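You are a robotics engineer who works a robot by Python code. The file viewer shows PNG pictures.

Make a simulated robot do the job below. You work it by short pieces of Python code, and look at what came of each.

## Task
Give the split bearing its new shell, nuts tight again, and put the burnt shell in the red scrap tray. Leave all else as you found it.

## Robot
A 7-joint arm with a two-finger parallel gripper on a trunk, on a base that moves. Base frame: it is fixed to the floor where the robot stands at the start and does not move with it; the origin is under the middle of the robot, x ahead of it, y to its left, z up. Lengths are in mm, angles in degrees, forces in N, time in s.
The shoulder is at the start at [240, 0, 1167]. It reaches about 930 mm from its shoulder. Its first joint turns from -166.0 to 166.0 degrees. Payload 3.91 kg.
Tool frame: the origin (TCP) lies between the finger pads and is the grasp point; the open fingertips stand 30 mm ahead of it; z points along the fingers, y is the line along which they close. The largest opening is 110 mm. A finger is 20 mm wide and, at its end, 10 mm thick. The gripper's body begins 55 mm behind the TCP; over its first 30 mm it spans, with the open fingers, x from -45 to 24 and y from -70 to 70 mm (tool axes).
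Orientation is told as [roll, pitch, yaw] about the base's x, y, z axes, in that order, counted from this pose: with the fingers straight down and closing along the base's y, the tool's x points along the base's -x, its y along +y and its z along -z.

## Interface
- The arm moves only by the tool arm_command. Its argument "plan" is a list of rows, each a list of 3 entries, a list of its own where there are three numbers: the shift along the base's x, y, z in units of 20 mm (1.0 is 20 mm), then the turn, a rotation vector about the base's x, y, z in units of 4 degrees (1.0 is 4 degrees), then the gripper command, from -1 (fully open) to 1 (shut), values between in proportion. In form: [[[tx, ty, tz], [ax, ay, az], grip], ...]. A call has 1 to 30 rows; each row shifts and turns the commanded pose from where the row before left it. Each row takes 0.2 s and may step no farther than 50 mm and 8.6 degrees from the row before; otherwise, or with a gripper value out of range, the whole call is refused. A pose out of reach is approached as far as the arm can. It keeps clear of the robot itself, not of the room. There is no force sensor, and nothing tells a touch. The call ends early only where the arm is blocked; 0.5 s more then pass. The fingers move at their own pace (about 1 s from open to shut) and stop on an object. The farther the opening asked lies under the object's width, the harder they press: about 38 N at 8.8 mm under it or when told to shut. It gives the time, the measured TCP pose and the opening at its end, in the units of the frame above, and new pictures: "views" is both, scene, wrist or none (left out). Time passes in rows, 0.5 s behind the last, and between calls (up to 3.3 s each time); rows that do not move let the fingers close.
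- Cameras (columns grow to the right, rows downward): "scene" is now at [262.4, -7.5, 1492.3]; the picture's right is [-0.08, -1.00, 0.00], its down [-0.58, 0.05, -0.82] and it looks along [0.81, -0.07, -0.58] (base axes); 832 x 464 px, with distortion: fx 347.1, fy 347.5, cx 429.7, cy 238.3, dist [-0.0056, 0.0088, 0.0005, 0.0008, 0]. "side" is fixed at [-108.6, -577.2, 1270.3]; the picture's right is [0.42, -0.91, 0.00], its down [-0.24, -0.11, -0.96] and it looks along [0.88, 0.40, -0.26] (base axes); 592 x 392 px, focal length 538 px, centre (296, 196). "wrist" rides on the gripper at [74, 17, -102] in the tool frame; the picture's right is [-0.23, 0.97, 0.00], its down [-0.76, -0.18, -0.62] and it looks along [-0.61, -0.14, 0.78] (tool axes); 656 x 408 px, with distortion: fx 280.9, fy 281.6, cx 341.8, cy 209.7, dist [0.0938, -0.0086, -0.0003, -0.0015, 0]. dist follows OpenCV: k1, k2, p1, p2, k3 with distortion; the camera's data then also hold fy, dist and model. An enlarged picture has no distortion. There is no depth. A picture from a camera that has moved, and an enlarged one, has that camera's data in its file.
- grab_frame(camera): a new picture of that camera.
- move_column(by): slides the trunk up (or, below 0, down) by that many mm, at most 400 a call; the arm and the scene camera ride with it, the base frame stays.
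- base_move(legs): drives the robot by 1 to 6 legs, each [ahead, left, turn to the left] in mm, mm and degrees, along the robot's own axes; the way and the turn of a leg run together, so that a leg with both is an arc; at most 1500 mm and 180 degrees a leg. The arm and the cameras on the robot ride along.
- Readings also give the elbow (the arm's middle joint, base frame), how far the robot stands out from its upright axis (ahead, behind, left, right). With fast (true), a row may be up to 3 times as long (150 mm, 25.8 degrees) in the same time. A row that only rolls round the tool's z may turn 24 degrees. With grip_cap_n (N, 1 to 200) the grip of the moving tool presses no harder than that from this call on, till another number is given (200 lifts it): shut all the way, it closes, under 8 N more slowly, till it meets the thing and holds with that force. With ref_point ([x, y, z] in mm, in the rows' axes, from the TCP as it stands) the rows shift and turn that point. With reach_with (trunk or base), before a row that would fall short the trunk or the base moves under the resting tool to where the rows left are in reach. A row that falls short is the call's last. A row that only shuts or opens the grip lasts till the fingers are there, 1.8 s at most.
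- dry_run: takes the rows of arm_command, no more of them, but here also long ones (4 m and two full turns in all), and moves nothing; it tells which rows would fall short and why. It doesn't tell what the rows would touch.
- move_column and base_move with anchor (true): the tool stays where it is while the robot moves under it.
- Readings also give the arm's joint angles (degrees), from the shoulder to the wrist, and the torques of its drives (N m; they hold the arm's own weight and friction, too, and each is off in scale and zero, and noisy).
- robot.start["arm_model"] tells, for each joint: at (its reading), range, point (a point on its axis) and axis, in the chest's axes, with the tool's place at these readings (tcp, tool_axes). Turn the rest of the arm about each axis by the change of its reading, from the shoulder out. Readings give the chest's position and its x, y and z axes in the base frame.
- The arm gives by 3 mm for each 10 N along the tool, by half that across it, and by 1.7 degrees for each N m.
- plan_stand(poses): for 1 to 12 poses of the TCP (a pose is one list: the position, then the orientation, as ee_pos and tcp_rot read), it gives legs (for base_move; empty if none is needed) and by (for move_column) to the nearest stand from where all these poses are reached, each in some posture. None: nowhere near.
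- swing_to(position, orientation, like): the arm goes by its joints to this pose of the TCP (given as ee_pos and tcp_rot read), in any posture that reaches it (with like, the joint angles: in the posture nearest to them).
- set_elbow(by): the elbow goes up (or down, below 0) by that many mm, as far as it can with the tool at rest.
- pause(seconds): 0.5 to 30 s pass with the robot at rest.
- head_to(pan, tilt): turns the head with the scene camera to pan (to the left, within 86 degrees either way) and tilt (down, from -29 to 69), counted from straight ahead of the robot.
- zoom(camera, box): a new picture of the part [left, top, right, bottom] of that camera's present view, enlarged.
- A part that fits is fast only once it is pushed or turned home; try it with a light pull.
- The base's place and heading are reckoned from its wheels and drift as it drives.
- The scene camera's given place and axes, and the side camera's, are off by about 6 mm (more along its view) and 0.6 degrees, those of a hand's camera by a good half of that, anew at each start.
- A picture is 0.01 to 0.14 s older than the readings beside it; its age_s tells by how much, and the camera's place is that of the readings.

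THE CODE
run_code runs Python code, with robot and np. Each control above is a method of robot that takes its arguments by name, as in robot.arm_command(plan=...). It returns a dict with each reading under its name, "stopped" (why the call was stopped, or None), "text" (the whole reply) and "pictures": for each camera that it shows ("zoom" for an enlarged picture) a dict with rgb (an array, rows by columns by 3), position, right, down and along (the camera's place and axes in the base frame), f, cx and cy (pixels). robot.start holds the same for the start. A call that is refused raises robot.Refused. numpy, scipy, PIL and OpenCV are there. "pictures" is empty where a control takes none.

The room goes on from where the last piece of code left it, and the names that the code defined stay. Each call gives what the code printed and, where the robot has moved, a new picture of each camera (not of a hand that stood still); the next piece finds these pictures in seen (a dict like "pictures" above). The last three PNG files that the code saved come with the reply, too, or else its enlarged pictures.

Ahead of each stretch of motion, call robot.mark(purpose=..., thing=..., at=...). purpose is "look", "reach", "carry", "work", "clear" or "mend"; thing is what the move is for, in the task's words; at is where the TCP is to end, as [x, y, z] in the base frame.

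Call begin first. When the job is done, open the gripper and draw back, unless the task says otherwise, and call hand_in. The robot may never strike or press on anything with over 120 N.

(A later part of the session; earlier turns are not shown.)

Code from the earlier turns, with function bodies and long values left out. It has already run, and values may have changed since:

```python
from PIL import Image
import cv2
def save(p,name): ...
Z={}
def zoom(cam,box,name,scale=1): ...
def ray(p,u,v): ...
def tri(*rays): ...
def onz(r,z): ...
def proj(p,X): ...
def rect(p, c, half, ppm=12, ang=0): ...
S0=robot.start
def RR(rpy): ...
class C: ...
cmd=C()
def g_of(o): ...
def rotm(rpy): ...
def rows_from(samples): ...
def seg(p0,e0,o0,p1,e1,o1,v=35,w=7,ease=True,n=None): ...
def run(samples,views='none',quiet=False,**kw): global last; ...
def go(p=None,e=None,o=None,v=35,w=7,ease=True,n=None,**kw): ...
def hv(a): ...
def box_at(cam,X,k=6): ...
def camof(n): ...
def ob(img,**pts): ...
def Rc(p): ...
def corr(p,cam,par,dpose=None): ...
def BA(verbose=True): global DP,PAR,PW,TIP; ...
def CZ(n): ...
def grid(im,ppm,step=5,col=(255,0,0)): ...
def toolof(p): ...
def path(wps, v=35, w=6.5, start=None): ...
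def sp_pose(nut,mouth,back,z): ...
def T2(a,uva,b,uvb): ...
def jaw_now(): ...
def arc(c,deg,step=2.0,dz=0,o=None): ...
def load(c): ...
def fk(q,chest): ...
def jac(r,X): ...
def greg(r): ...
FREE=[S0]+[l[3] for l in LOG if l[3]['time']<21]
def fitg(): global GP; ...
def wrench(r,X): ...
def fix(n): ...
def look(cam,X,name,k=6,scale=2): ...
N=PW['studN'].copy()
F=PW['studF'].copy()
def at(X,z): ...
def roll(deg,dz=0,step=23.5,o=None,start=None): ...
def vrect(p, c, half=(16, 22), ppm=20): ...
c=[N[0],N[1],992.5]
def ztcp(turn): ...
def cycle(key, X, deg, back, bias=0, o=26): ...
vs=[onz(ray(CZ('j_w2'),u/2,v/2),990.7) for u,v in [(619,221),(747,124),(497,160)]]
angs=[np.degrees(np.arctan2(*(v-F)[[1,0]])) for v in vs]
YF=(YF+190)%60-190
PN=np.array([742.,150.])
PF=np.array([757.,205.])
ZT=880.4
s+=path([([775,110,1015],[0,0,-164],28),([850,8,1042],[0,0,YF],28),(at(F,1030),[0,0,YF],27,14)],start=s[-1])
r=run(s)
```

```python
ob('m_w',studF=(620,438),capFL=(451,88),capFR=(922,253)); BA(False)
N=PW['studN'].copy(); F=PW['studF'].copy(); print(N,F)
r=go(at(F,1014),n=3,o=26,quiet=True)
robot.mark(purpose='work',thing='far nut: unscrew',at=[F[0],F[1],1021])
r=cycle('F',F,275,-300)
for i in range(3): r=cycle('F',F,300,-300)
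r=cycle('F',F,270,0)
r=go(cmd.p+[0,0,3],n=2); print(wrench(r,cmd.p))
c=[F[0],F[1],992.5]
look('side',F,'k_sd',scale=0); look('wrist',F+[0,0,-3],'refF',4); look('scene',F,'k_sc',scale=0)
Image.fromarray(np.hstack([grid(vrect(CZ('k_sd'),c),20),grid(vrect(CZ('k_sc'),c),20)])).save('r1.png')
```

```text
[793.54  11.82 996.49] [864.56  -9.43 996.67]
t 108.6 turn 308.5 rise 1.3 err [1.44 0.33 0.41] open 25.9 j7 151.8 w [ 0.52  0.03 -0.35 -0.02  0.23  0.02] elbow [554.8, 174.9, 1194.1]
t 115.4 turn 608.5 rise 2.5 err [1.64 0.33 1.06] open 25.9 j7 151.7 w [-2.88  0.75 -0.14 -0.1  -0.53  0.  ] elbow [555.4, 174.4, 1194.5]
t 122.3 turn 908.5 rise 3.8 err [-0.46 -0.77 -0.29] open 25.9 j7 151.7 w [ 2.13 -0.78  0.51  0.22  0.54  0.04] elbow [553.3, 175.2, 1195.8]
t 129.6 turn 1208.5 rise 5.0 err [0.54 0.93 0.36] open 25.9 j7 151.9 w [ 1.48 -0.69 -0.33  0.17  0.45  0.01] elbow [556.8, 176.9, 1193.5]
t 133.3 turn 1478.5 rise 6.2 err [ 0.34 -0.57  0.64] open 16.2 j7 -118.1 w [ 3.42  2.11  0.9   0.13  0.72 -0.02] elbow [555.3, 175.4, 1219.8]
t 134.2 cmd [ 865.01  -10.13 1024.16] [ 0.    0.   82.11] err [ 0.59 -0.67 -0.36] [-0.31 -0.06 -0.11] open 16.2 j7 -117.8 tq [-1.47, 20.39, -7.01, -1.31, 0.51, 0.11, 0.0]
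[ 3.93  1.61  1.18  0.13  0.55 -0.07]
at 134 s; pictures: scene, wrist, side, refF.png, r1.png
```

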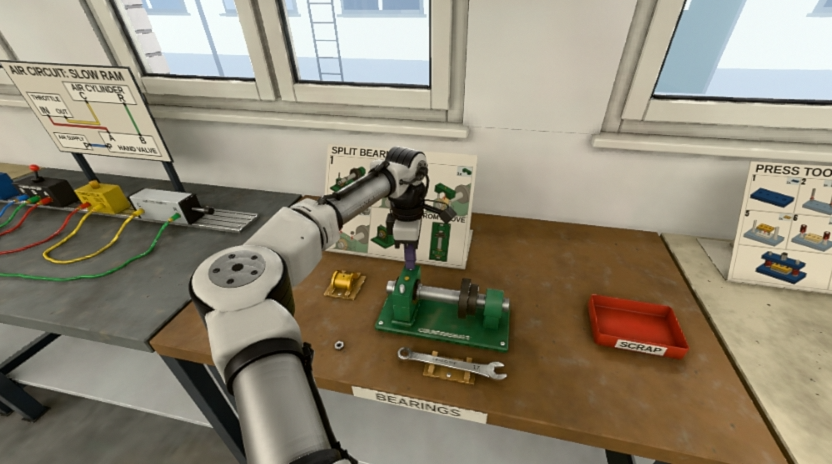

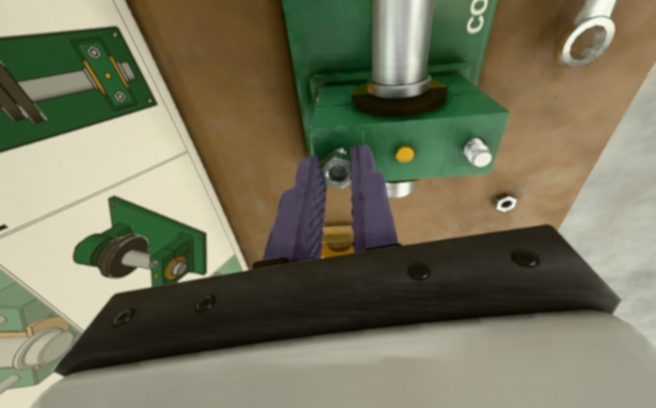

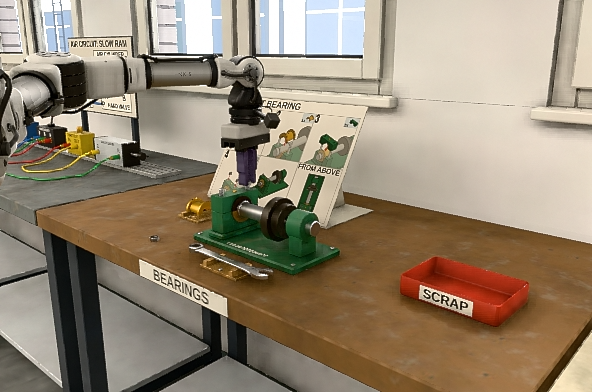

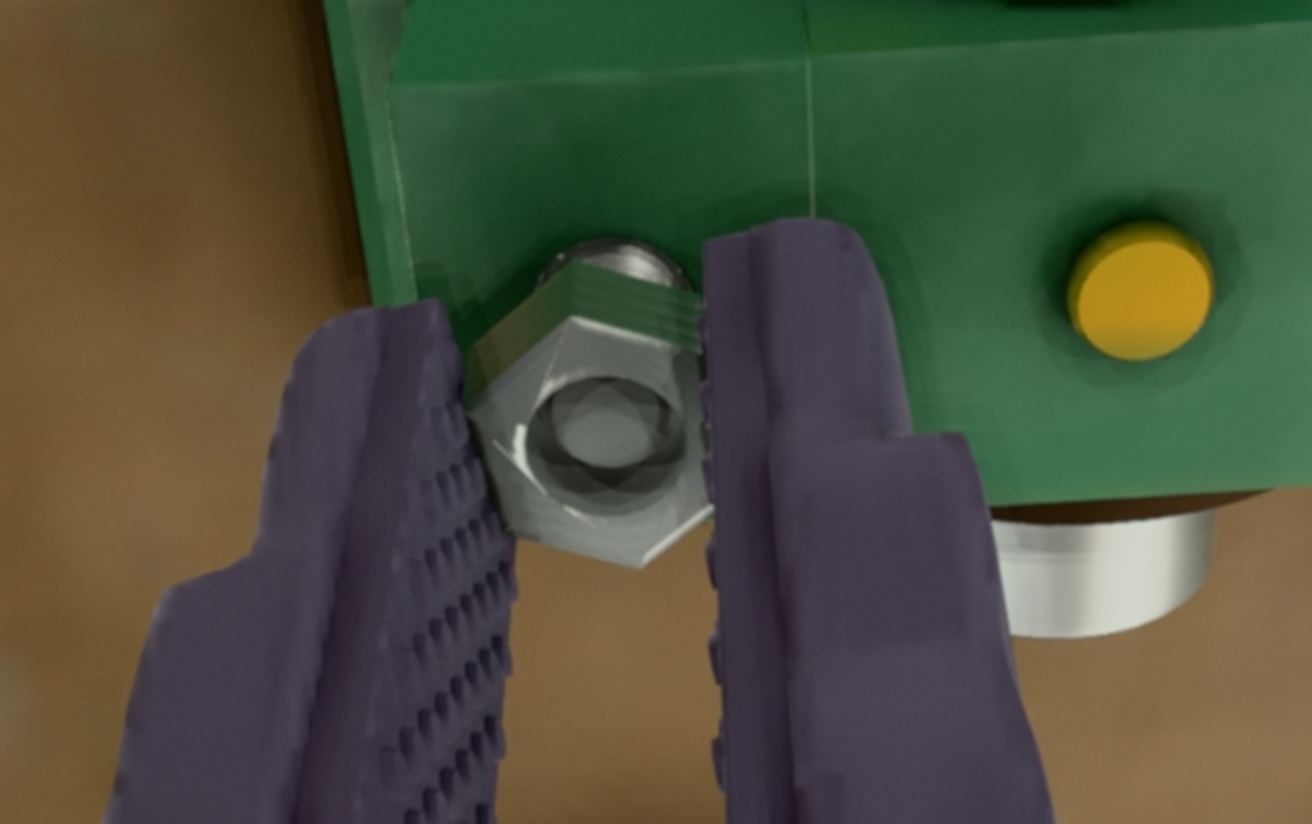

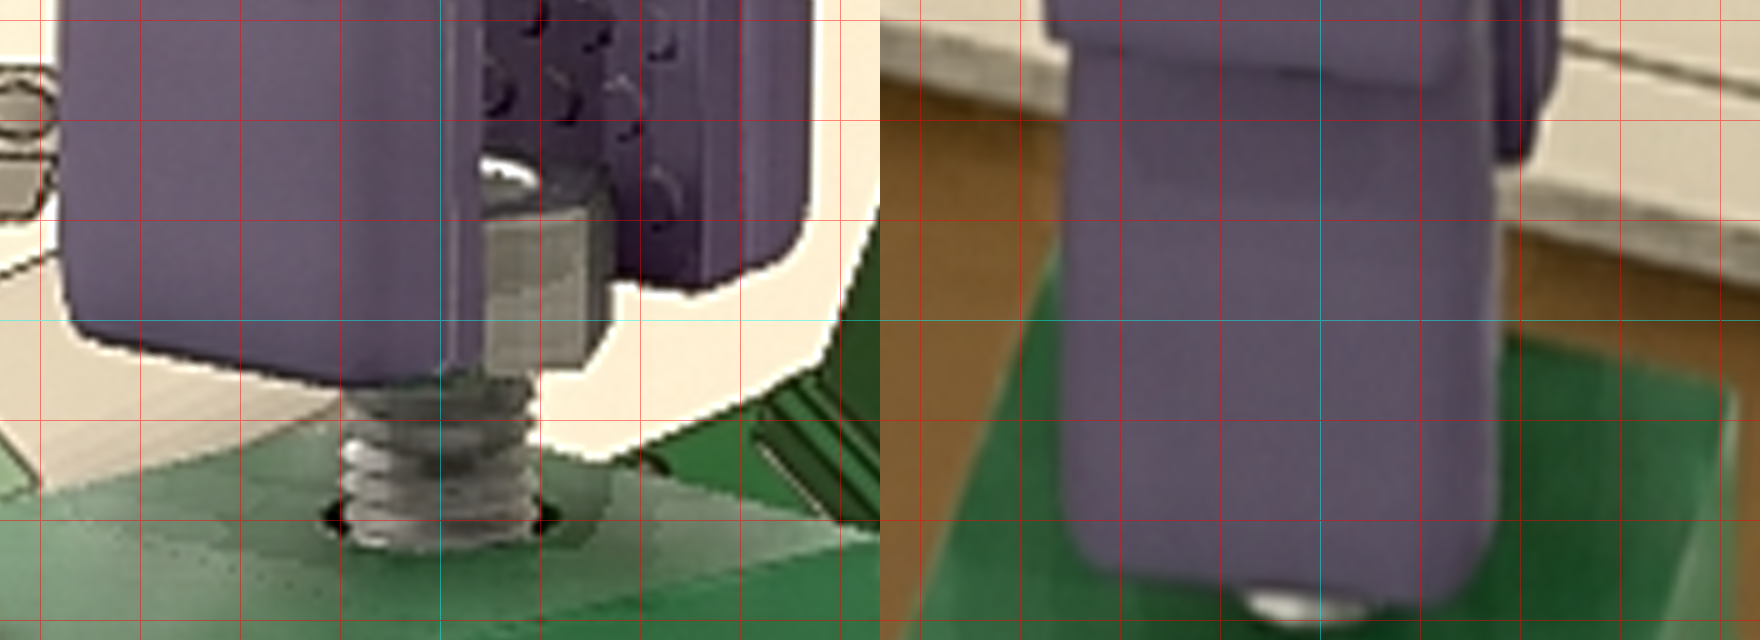

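```python
robot.mark(purpose='carry',thing='far nut to the bench',at=[PF[0],PF[1],ZT+31.4])
s=seg(cmd.p,cmd.rpy,0,cmd.p+[0,0,12],cmd.rpy,0,n=2,ease=False)
s+=path([(cmd.p+[-10,25,20],[0,0,81],0,20),([775,170,990],[0,0,77],0),(at(PF,ZT+50),[0,0,75],0,28),(at(PF,ZT+31.5),[0,0,75],0,7)],start=s[-1])
r=run(s); print(wrench(r,cmd.p)); assert r['opening']>15
look('side',[PF[0],PF[1],890],'l_sd',scale=1)
robot.mark(purpose='clear',thing='far nut',at=list(cmd.p+[0,0,20]))
r=go(o=28,n=1,quiet=True)
look('wrist',[PF[0],PF[1],890],'nutF_w',4,scale=0)
CC=(N+F)/2; HC=np.degrees(np.arctan2(*(F-N)[[1,0]])); print(CC,HC,np.linalg.norm(F-N))
robot.mark(purpose='reach',thing='bearing cap',at=[CC[0],CC[1],986])
s=seg(cmd.p,cmd.rpy,28,cmd.p+[0,0,18],cmd.rpy,28,n=1,ease=False)
s+=path([([785,135,1015],[0,0,74.5],80),([823,18,1040],[0,0,HC+90],110),(at(CC,1022),[0,0,HC+90],110,14)],start=s[-1])
r=run(s); FREE.append(r); fitg()
look('side',CC,'n_sd',4); look('wrist',CC+[0,0,-15],'n_w',1.6);
```

```text
t 137.3 cmd [757.45 204.3  912.9 ] [ 0.  0. 75.] err [-0.55 -0.3  -0.9 ] [ 0.05  0.19 -0.1 ] open 16.2 j7 -98.6 tq [-0.18, 17.26, -7.59, 0.69, 0.02, 0.18, -0.09]
[ 1.29 -0.11 -0.63  0.06  0.23  0.02]
[829.05   1.19 996.58] -16.65597910618954 74.13375270288256
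t 140.6 cmd [ 829.5     0.49 1023.  ] [ 0.    0.   73.34] err [ 1.7   1.11 -1.1 ] [ 0.1  -0.03  0.06] open 110.2 j7 -113.6 tq [-0.45, 17.39, -7.26, -0.17, 0.05, 0.19, -0.03]
at 141 s; pictures: scene, wrist, side, l_sd.png, n_sd.png, n_w.png
```

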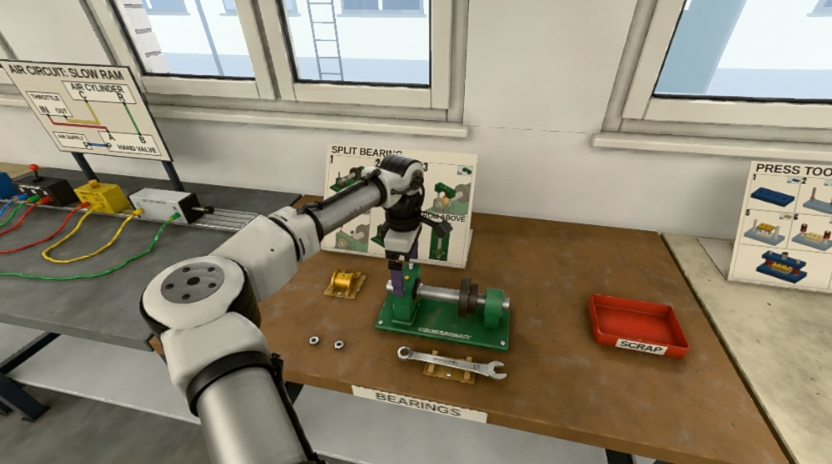

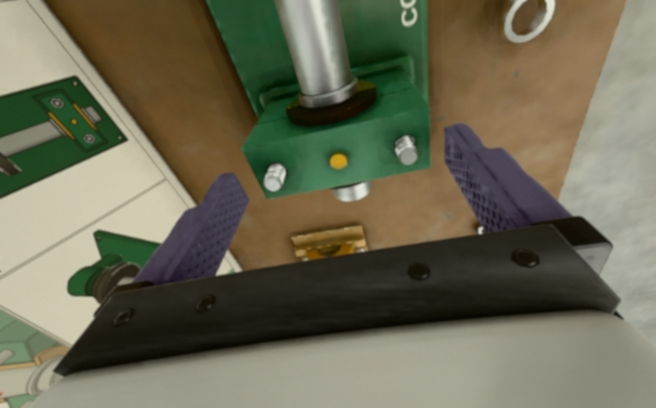

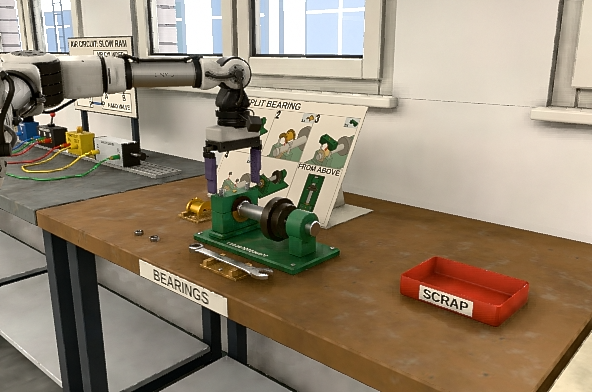

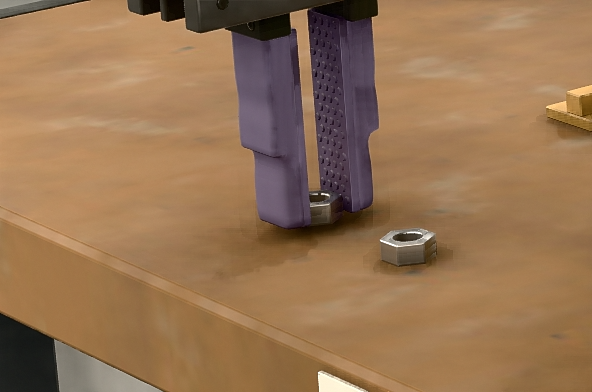

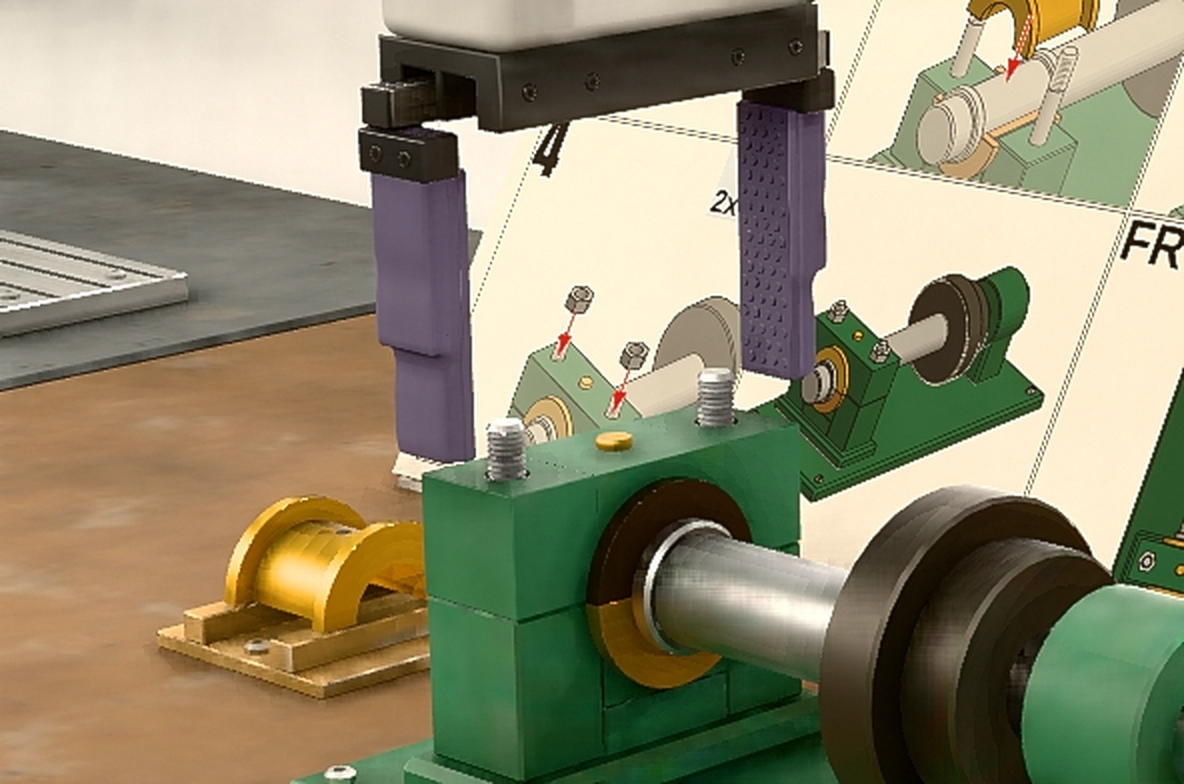

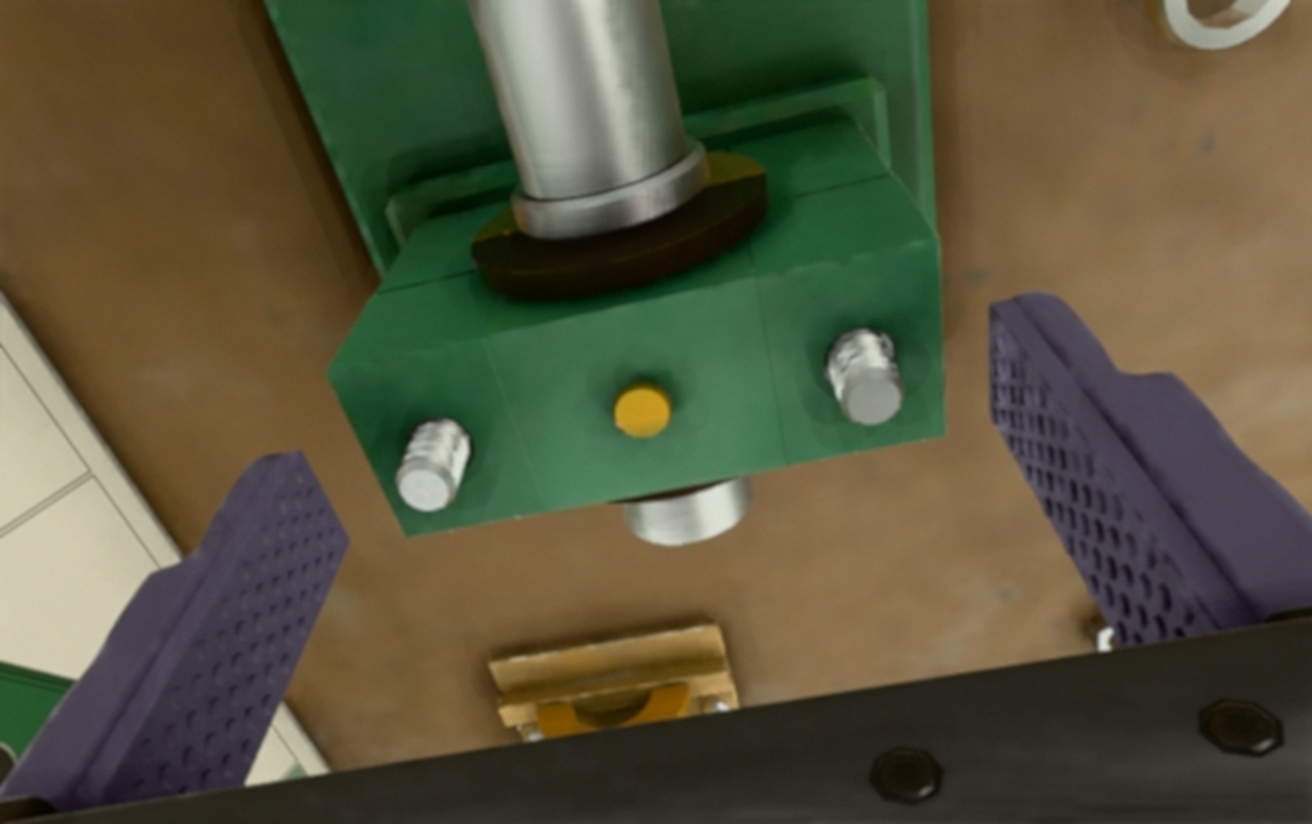

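```python
ob('n_w',studN=(871,397),studF=(424,487),oil=(641,412),capNR=(939,239),capNL=(945,434),capFR=(328,373),capFL=(407,537),Tpm=(300,452),Tpp=(990,305))
BA(False)
N=PW['studN'].copy(); F=PW['studF'].copy(); CC=(N+F)/2; HC=np.degrees(np.arctan2(*(F-N)[[1,0]]))
capc=np.mean([PW[k] for k in ['capNL','capNR','capFL','capFR']],0); print(N,F,CC,HC,capc,np.linalg.norm(F-N),list(DP.values())[-2:],DP[tuple(Z['n_w']['ee'])])
assert np.linalg.norm((capc-CC)[:2])<1
YC=HC+90
r=go(at(CC,986),[0,0,YC],n=5); print(wrench(r,cmd.p))
CAPPOSE=cmd.p.copy()
r=go(o=0,n=1); print(wrench(r,cmd.p))
look('wrist',CC+[0,0,-15],'refC0',1.6,scale=0)
robot.mark(purpose='carry',thing='bearing cap: lift off the studs',at=[CC[0],CC[1],1046])
r=go(cmd.p+[0,0,10],n=4); print(wrench(r,cmd.p))
look('side',CC+[0,0,-20],'n_sd',6); look('wrist',CC+[0,0,-5],'refC',1.6);
```

```text
[793.71  11.81 996.25] [864.72  -9.41 996.38] [829.22   1.2  996.32] -16.63553571404458 [829.39   1.22 982.23] 74.10593587049418 [array([-0.22, -0.12,  0.33, -0.02, -0.01,  0.02]), array([ 0.18,  0.32, -0.2 ,  0.01, -0.  ,  0.  ])] [-0.22 -0.12  0.33 -0.02 -0.01  0.02]
t 142.0 cmd [829.67   0.5  987.  ] [ 0.    0.   73.36] err [ 0.23  0.9  -0.8 ] [ 0.1  -0.03  0.04] open 110.2 j7 -114.0 tq [-0.77, 17.87, -7.35, 0.52, 0.01, 0.18, -0.1]
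[-2.21  0.39 -0.7  -0.08 -0.46  0.03]
t 143.2 cmd [829.67   0.5  987.  ] [ 0.    0.   73.36] err [ 0.03  1.   -0.8 ] [ 0.1  -0.03  0.04] open 101.7 j7 -114.0 tq [-0.39, 17.95, -7.54, 0.14, -0.04, 0.11, -0.05]
[ 0.52 -0.16 -0.15  0.03  0.19 -0.01]
t 144.4 cmd [829.67   0.5  997.  ] [ 0.    0.   73.36] err [ 0.33 -0.1  -0.7 ] [ 0.1  -0.03  0.04] open 101.8 j7 -113.9 tq [-0.35, 20.28, -9.59, -0.39, -0.02, 0.11, -0.04]
[ 1.67 -0.21  5.25  0.05  0.41 -0.02]
at 144 s; pictures: scene, wrist, side, n_sd.png, refC.png
```

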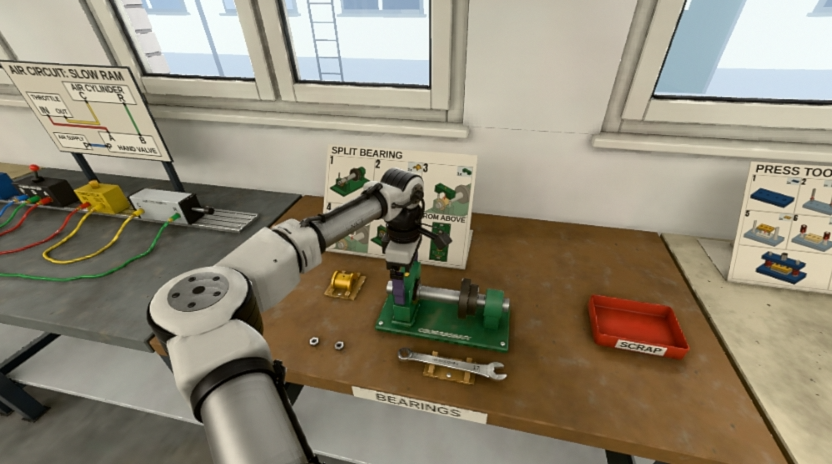

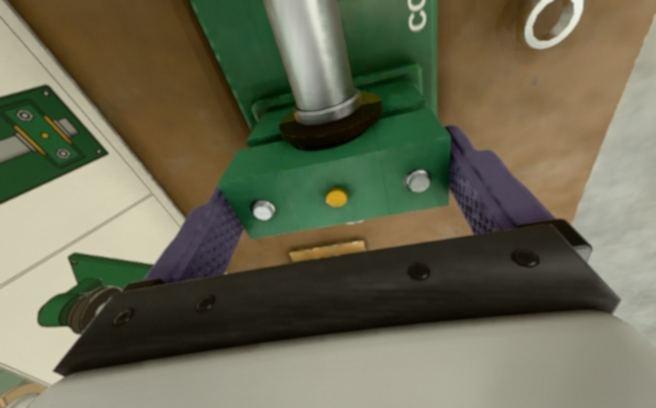

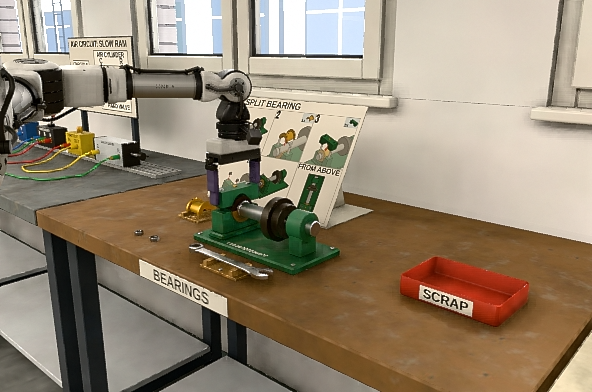

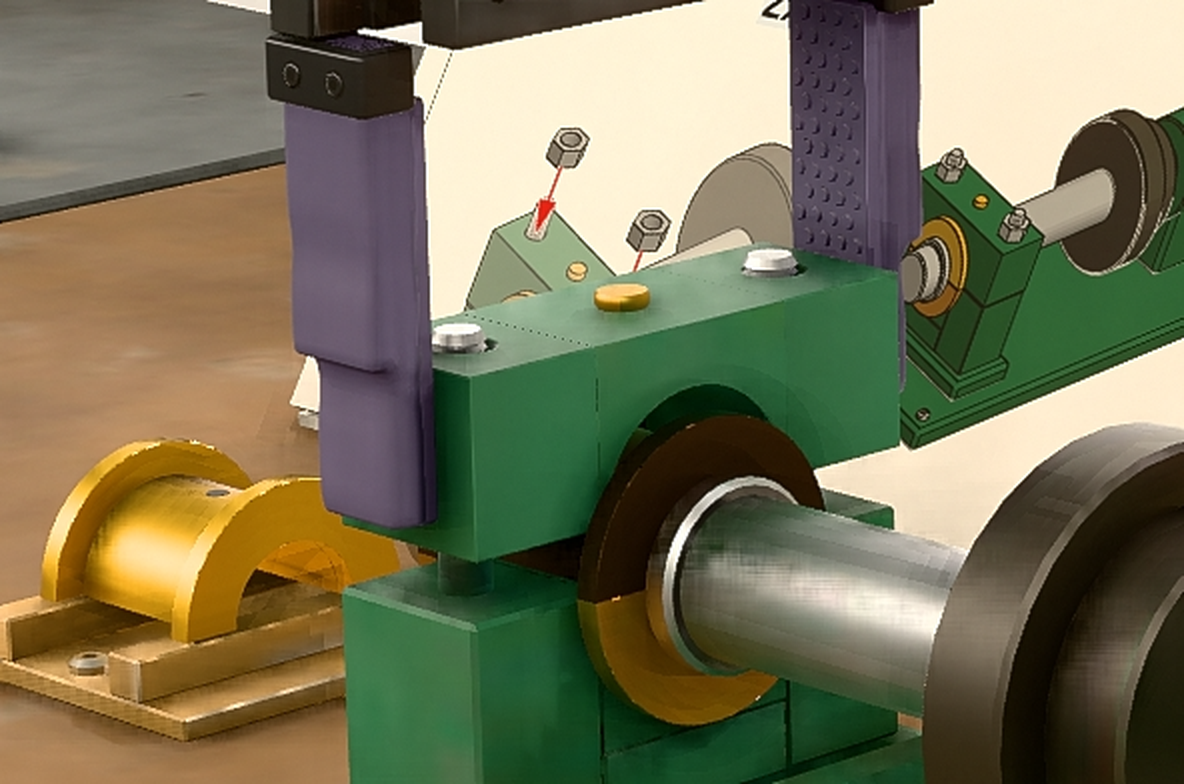

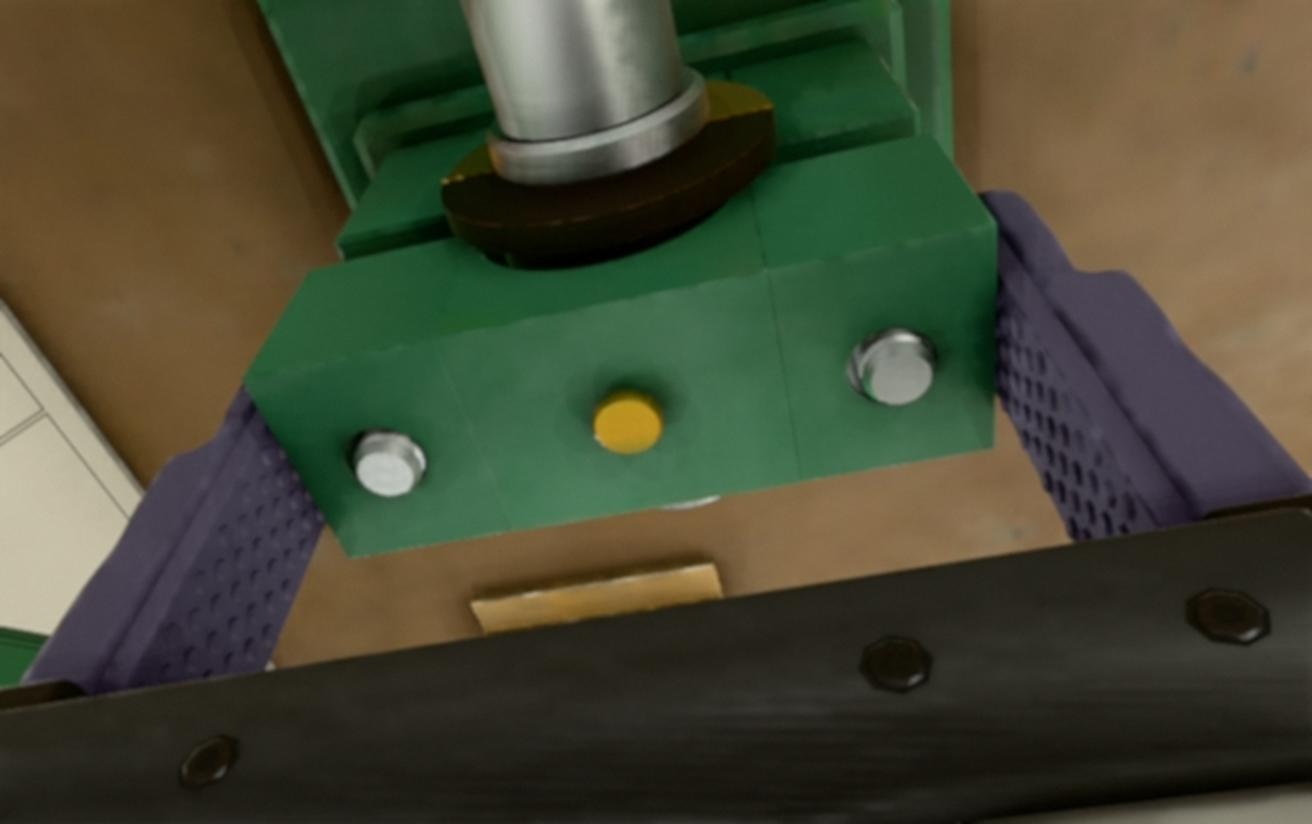

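```python
PC=np.array([835.,285.])
robot.mark(purpose='carry',thing='bearing cap to the bench',at=[PC[0],PC[1],917.2])
s=seg(cmd.p,cmd.rpy,0,at(CC,1041),cmd.rpy,0,n=6,ease=False)
s+=path([(at(CC+[0,30,0],1052),cmd.rpy,0,16),(at(PC+[-1,-45],1010),cmd.rpy,0,30),(at(PC,940),cmd.rpy,0,24),(at(PC,917.3),cmd.rpy,0,7)],start=s[-1])
r=run(s); print(wrench(r,cmd.p))
look('side',[PC[0],PC[1],900],'o_sd',6); look('scene',CC+[0,0,-30],'o_sc',6); look('side',CC+[0,0,-30],'o_sd2',6);
```

```text
t 149.0 cmd [835.45 284.3  918.3 ] [ 0.    0.   73.36] err [ 0.15 -0.2  -0.9 ] [ 0.1  -0.03  0.04] open 101.7 j7 -77.5 tq [-0.56, 23.64, -7.94, 0.6, -0.01, 0.14, -0.01]
[ 0.47  0.43  4.76 -0.1   0.13 -0.05]
at 149 s; pictures: scene, wrist, side, o_sd.png, o_sc.png, o_sd2.png
```

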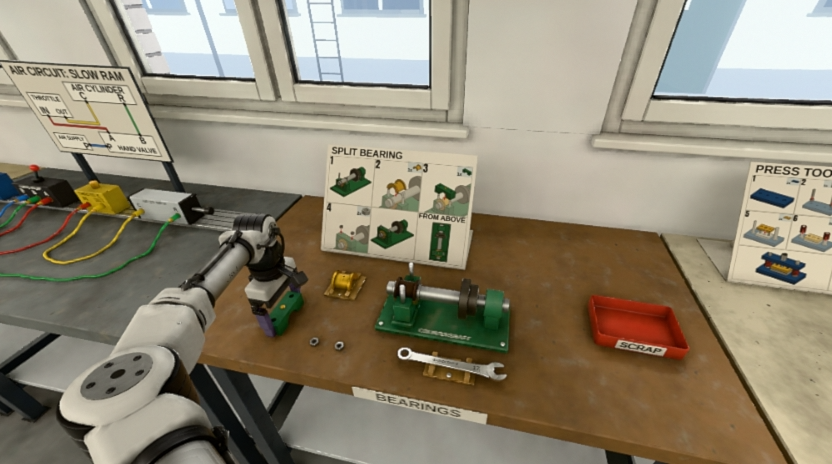

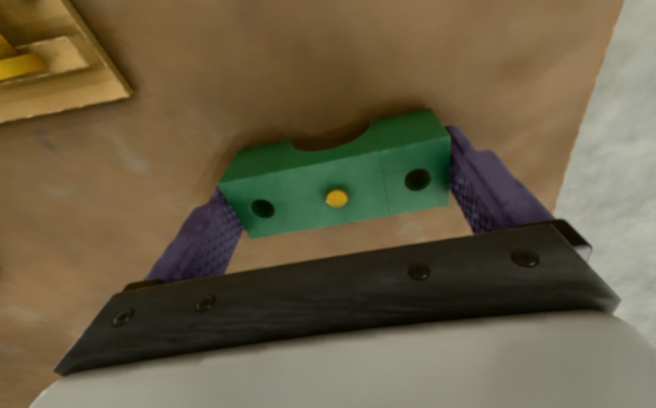

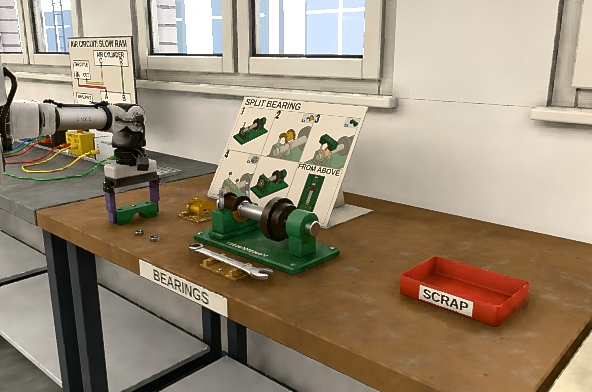

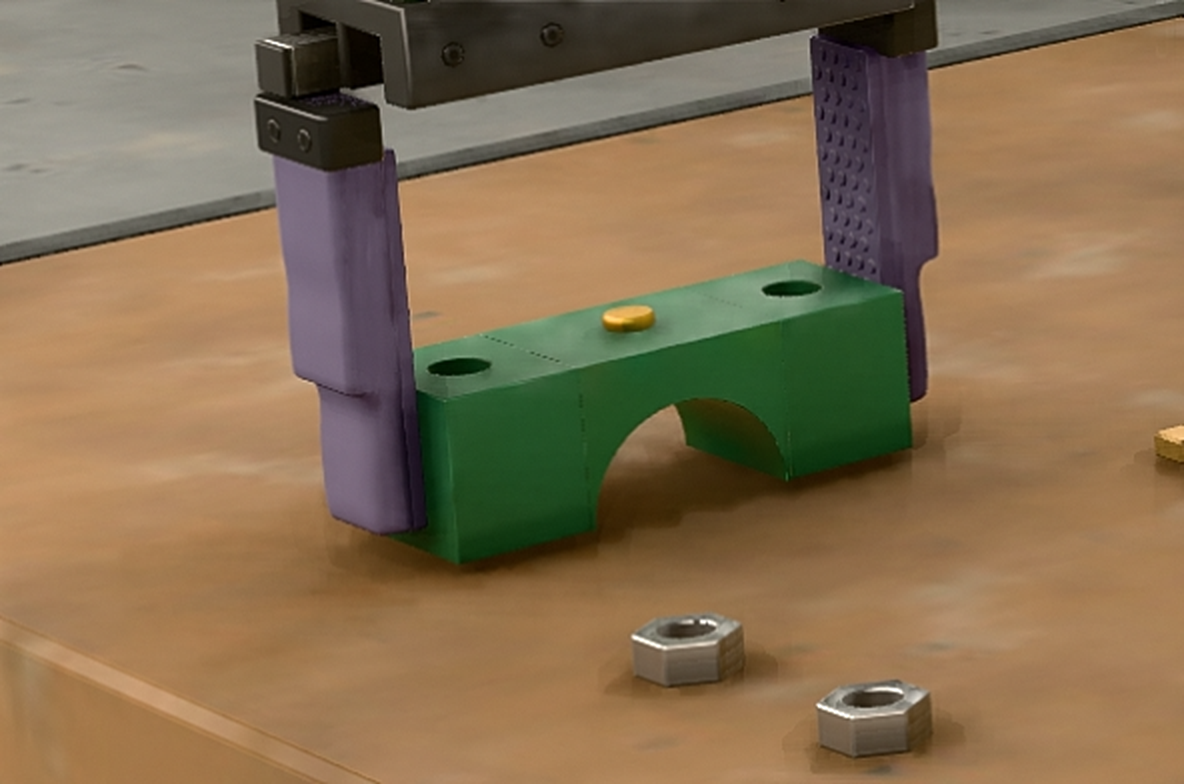

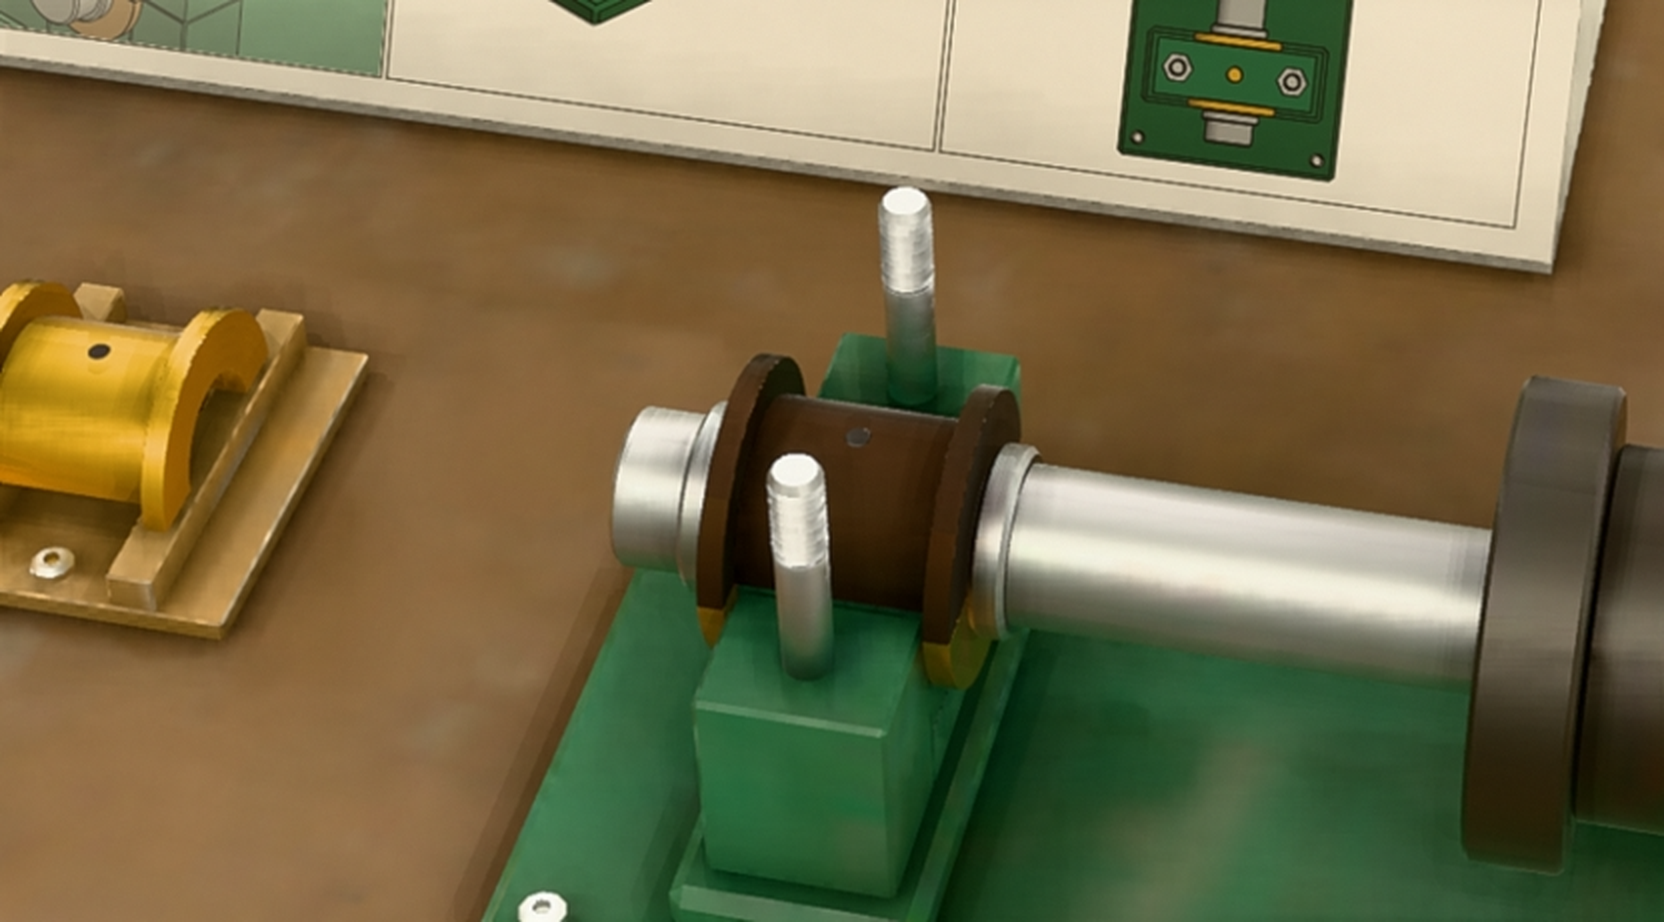

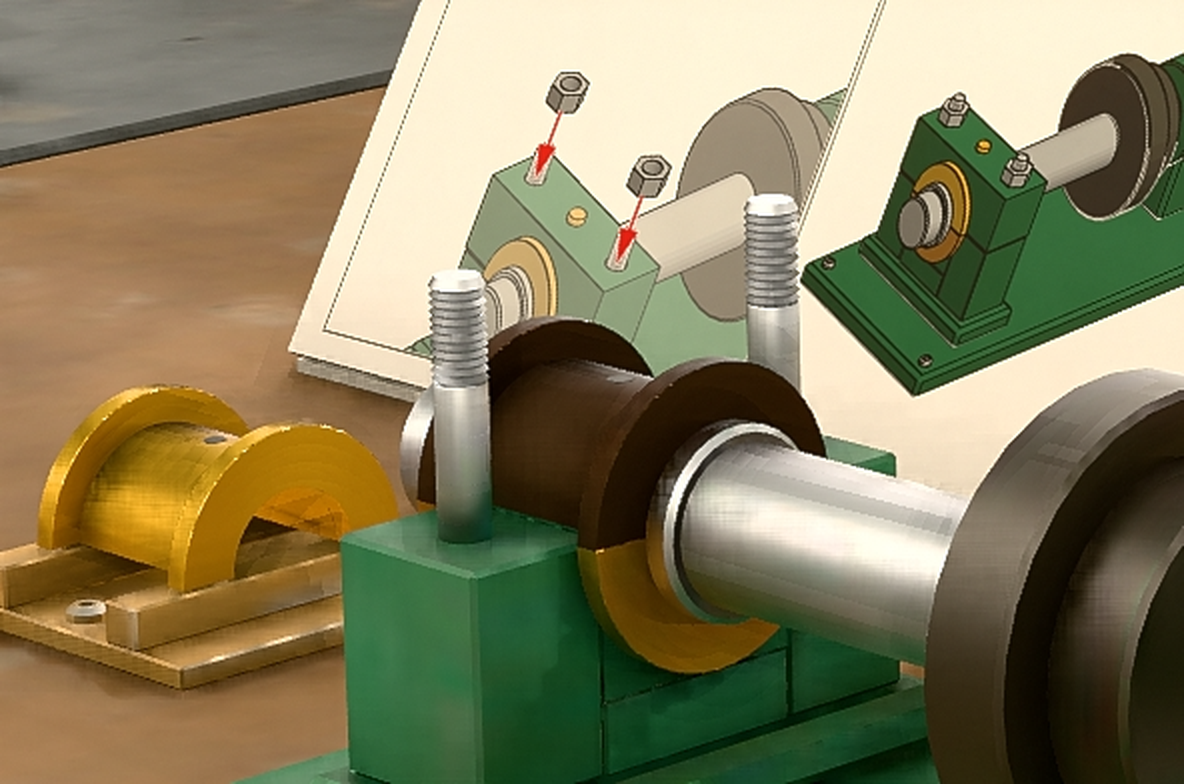

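```python
r=go(cmd.p+[0,0,-1.2],n=1); print(wrench(r,cmd.p))
U=hv(HC); V=hv(HC+90)
def loc(X): d=np.array(X[:3])-CC; return np.array([d@U,d@V,X[2]])
print('flange R outer near',loc(T2('o_sc',(949,643),'o_sd2',(598,548))))
print('flange R inner near',loc(T2('o_sc',(921,641),'o_sd2',(579,548))))
print('hole',loc(T2('o_sc',(857,437),'o_sd2',(630,377))))
print('flange L outer',loc(onz(ray(CZ('o_sc'),697/2,607/2),949.5)),'inner',loc(onz(ray(CZ('o_sc'),724/2,610/2),949.5)))
def prect(p,c,ex,ey,half,ppm):
    H=int(2*half[0]*ppm);W=int(2*half[1]*ppm); vv,uu=np.mgrid[0:H,0:W]
    X=np.array(c,float)[None,None]+((H/2-vv-0.5)/ppm)[...,None]*np.array(ey)+((uu+0.5-W/2)/ppm)[...,None]*np.array(ex)
    d=X-p['position']; z=d@p['along']
    mu=p['cx']+p['f']*(d@p['right'])/z; mv=p['cy']+p['f']*(d@p['down'])/z
    return cv2.remap(p['rgb'],(mu-0.5).astype(np.float32),(mv-0.5).astype(np.float32),cv2.INTER_CUBIC)
c=np.array([CC[0],CC[1],949.5])
a=grid(prect(CZ('o_sd2'),c-24*V,U,[0,0,1],(35,40),10),10)
b=grid(prect(CZ('o_sc'),c,-V,[0,0,1],(35,45),10),10)
Image.fromarray(np.hstack([a,b])).save('r1.png')
```

```text
t 149.6 cmd [835.45 284.3  917.1 ] [ 0.    0.   73.36] err [ 0.75  0.8  -1.4 ] [ 0.1  -0.03  0.04] open 101.7 j7 -77.4 tq [-0.46, 23.81, -7.97, 0.81, 0.01, 0.12, -0.09]
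[-0.61 -0.4   5.09  0.1  -0.08  0.03]
flange R outer near [-27.62 -23.47 949.95]
flange R inner near [-27.14 -18.08 948.79]
hole [  1.46   0.26 969.86]
flange L outer [-28.01  23.72 949.5 ] inner [-27.73  18.7  949.5 ]
at 150 s; pictures: scene, wrist, side, r1.png
```

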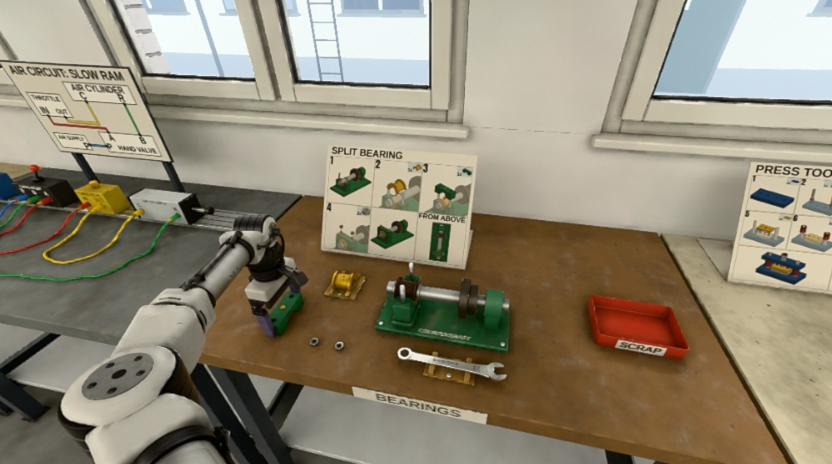

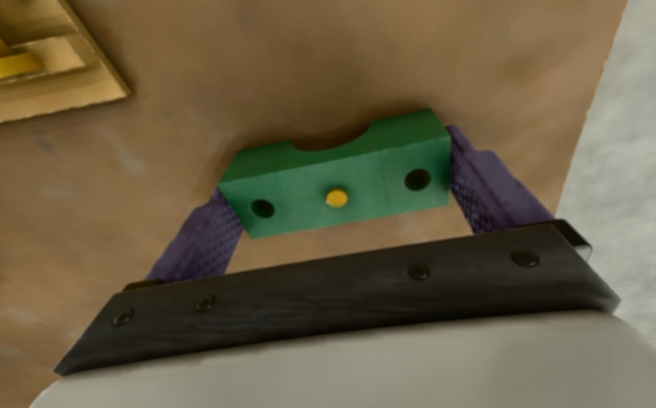

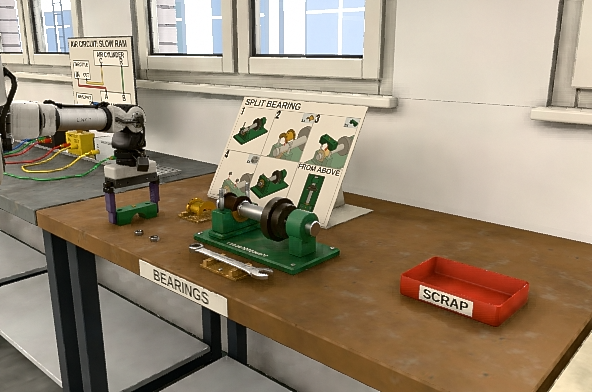

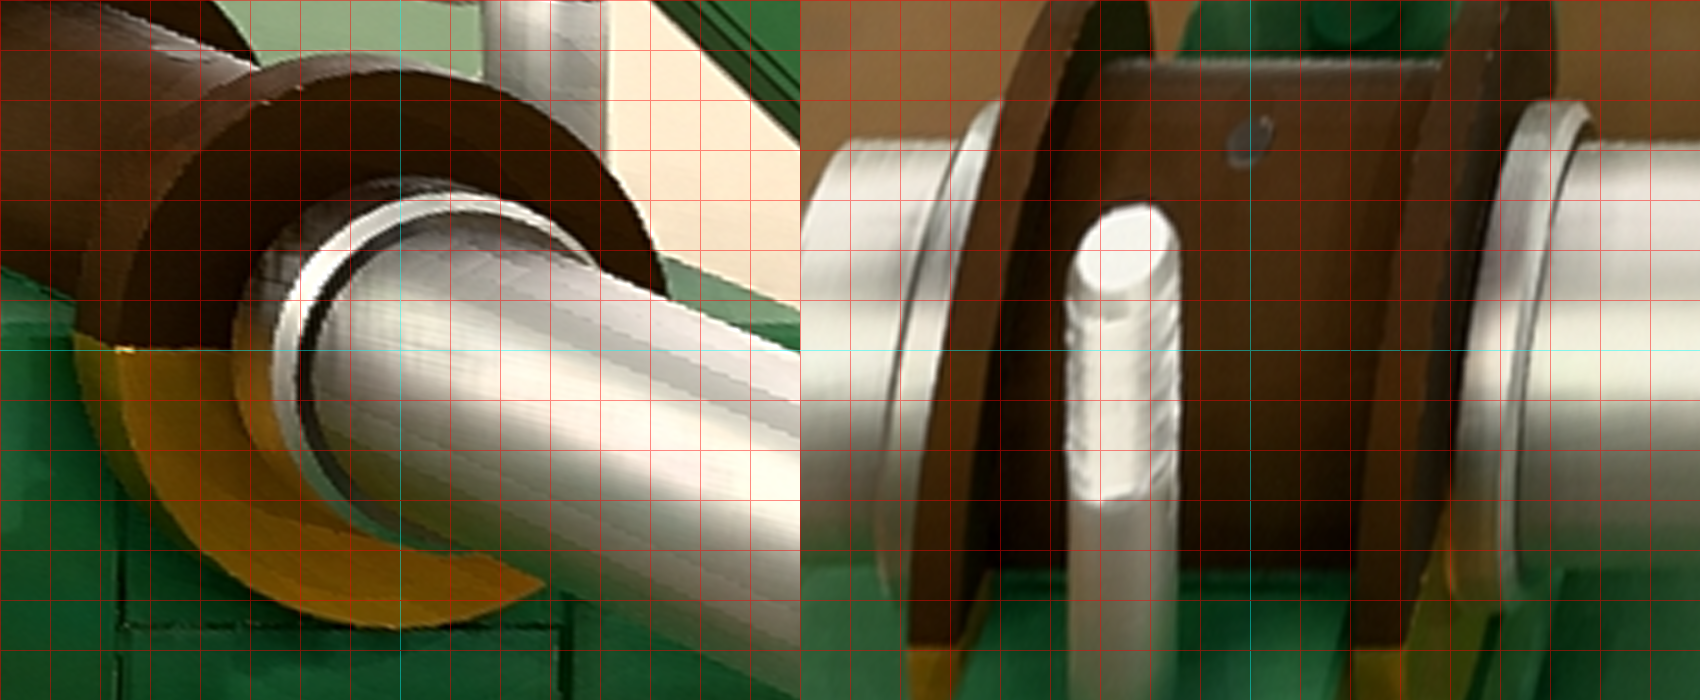

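```python
look('side',[PC[0],PC[1],900],'o_sd',6); look('scene',[PC[0],PC[1]-30,900],'o_sc3',6)
# expected place of the cap's near right bottom corner
X=np.array([PC[0],PC[1],0])-50.7*U-17.5*V
for z in (878,880,882): print(z,proj(CZ('o_sd'),X+[0,0,z])*2,proj(CZ('o_sc3'),X+[0,0,z])*2)
for Pn in (PN,PF):
    print('nut top centre at 888.4',proj(CZ('o_sd'),[*Pn,888.4])*2,proj(CZ('o_sc3'),[*Pn,888.4])*2)
```

```text
878 [454.34 581.56] [666.88 769.24]
880 [453.47 571.58] [664.11 762.22]
882 [452.6  561.59] [661.34 755.17]
nut top centre at 888.4 [874.65 691.97] [1355.98  860.63]
nut top centre at 888.4 [686.   623.87] [1057.5   812.57]
at 150 s; pictures: o_sd.png, o_sc3.png
```

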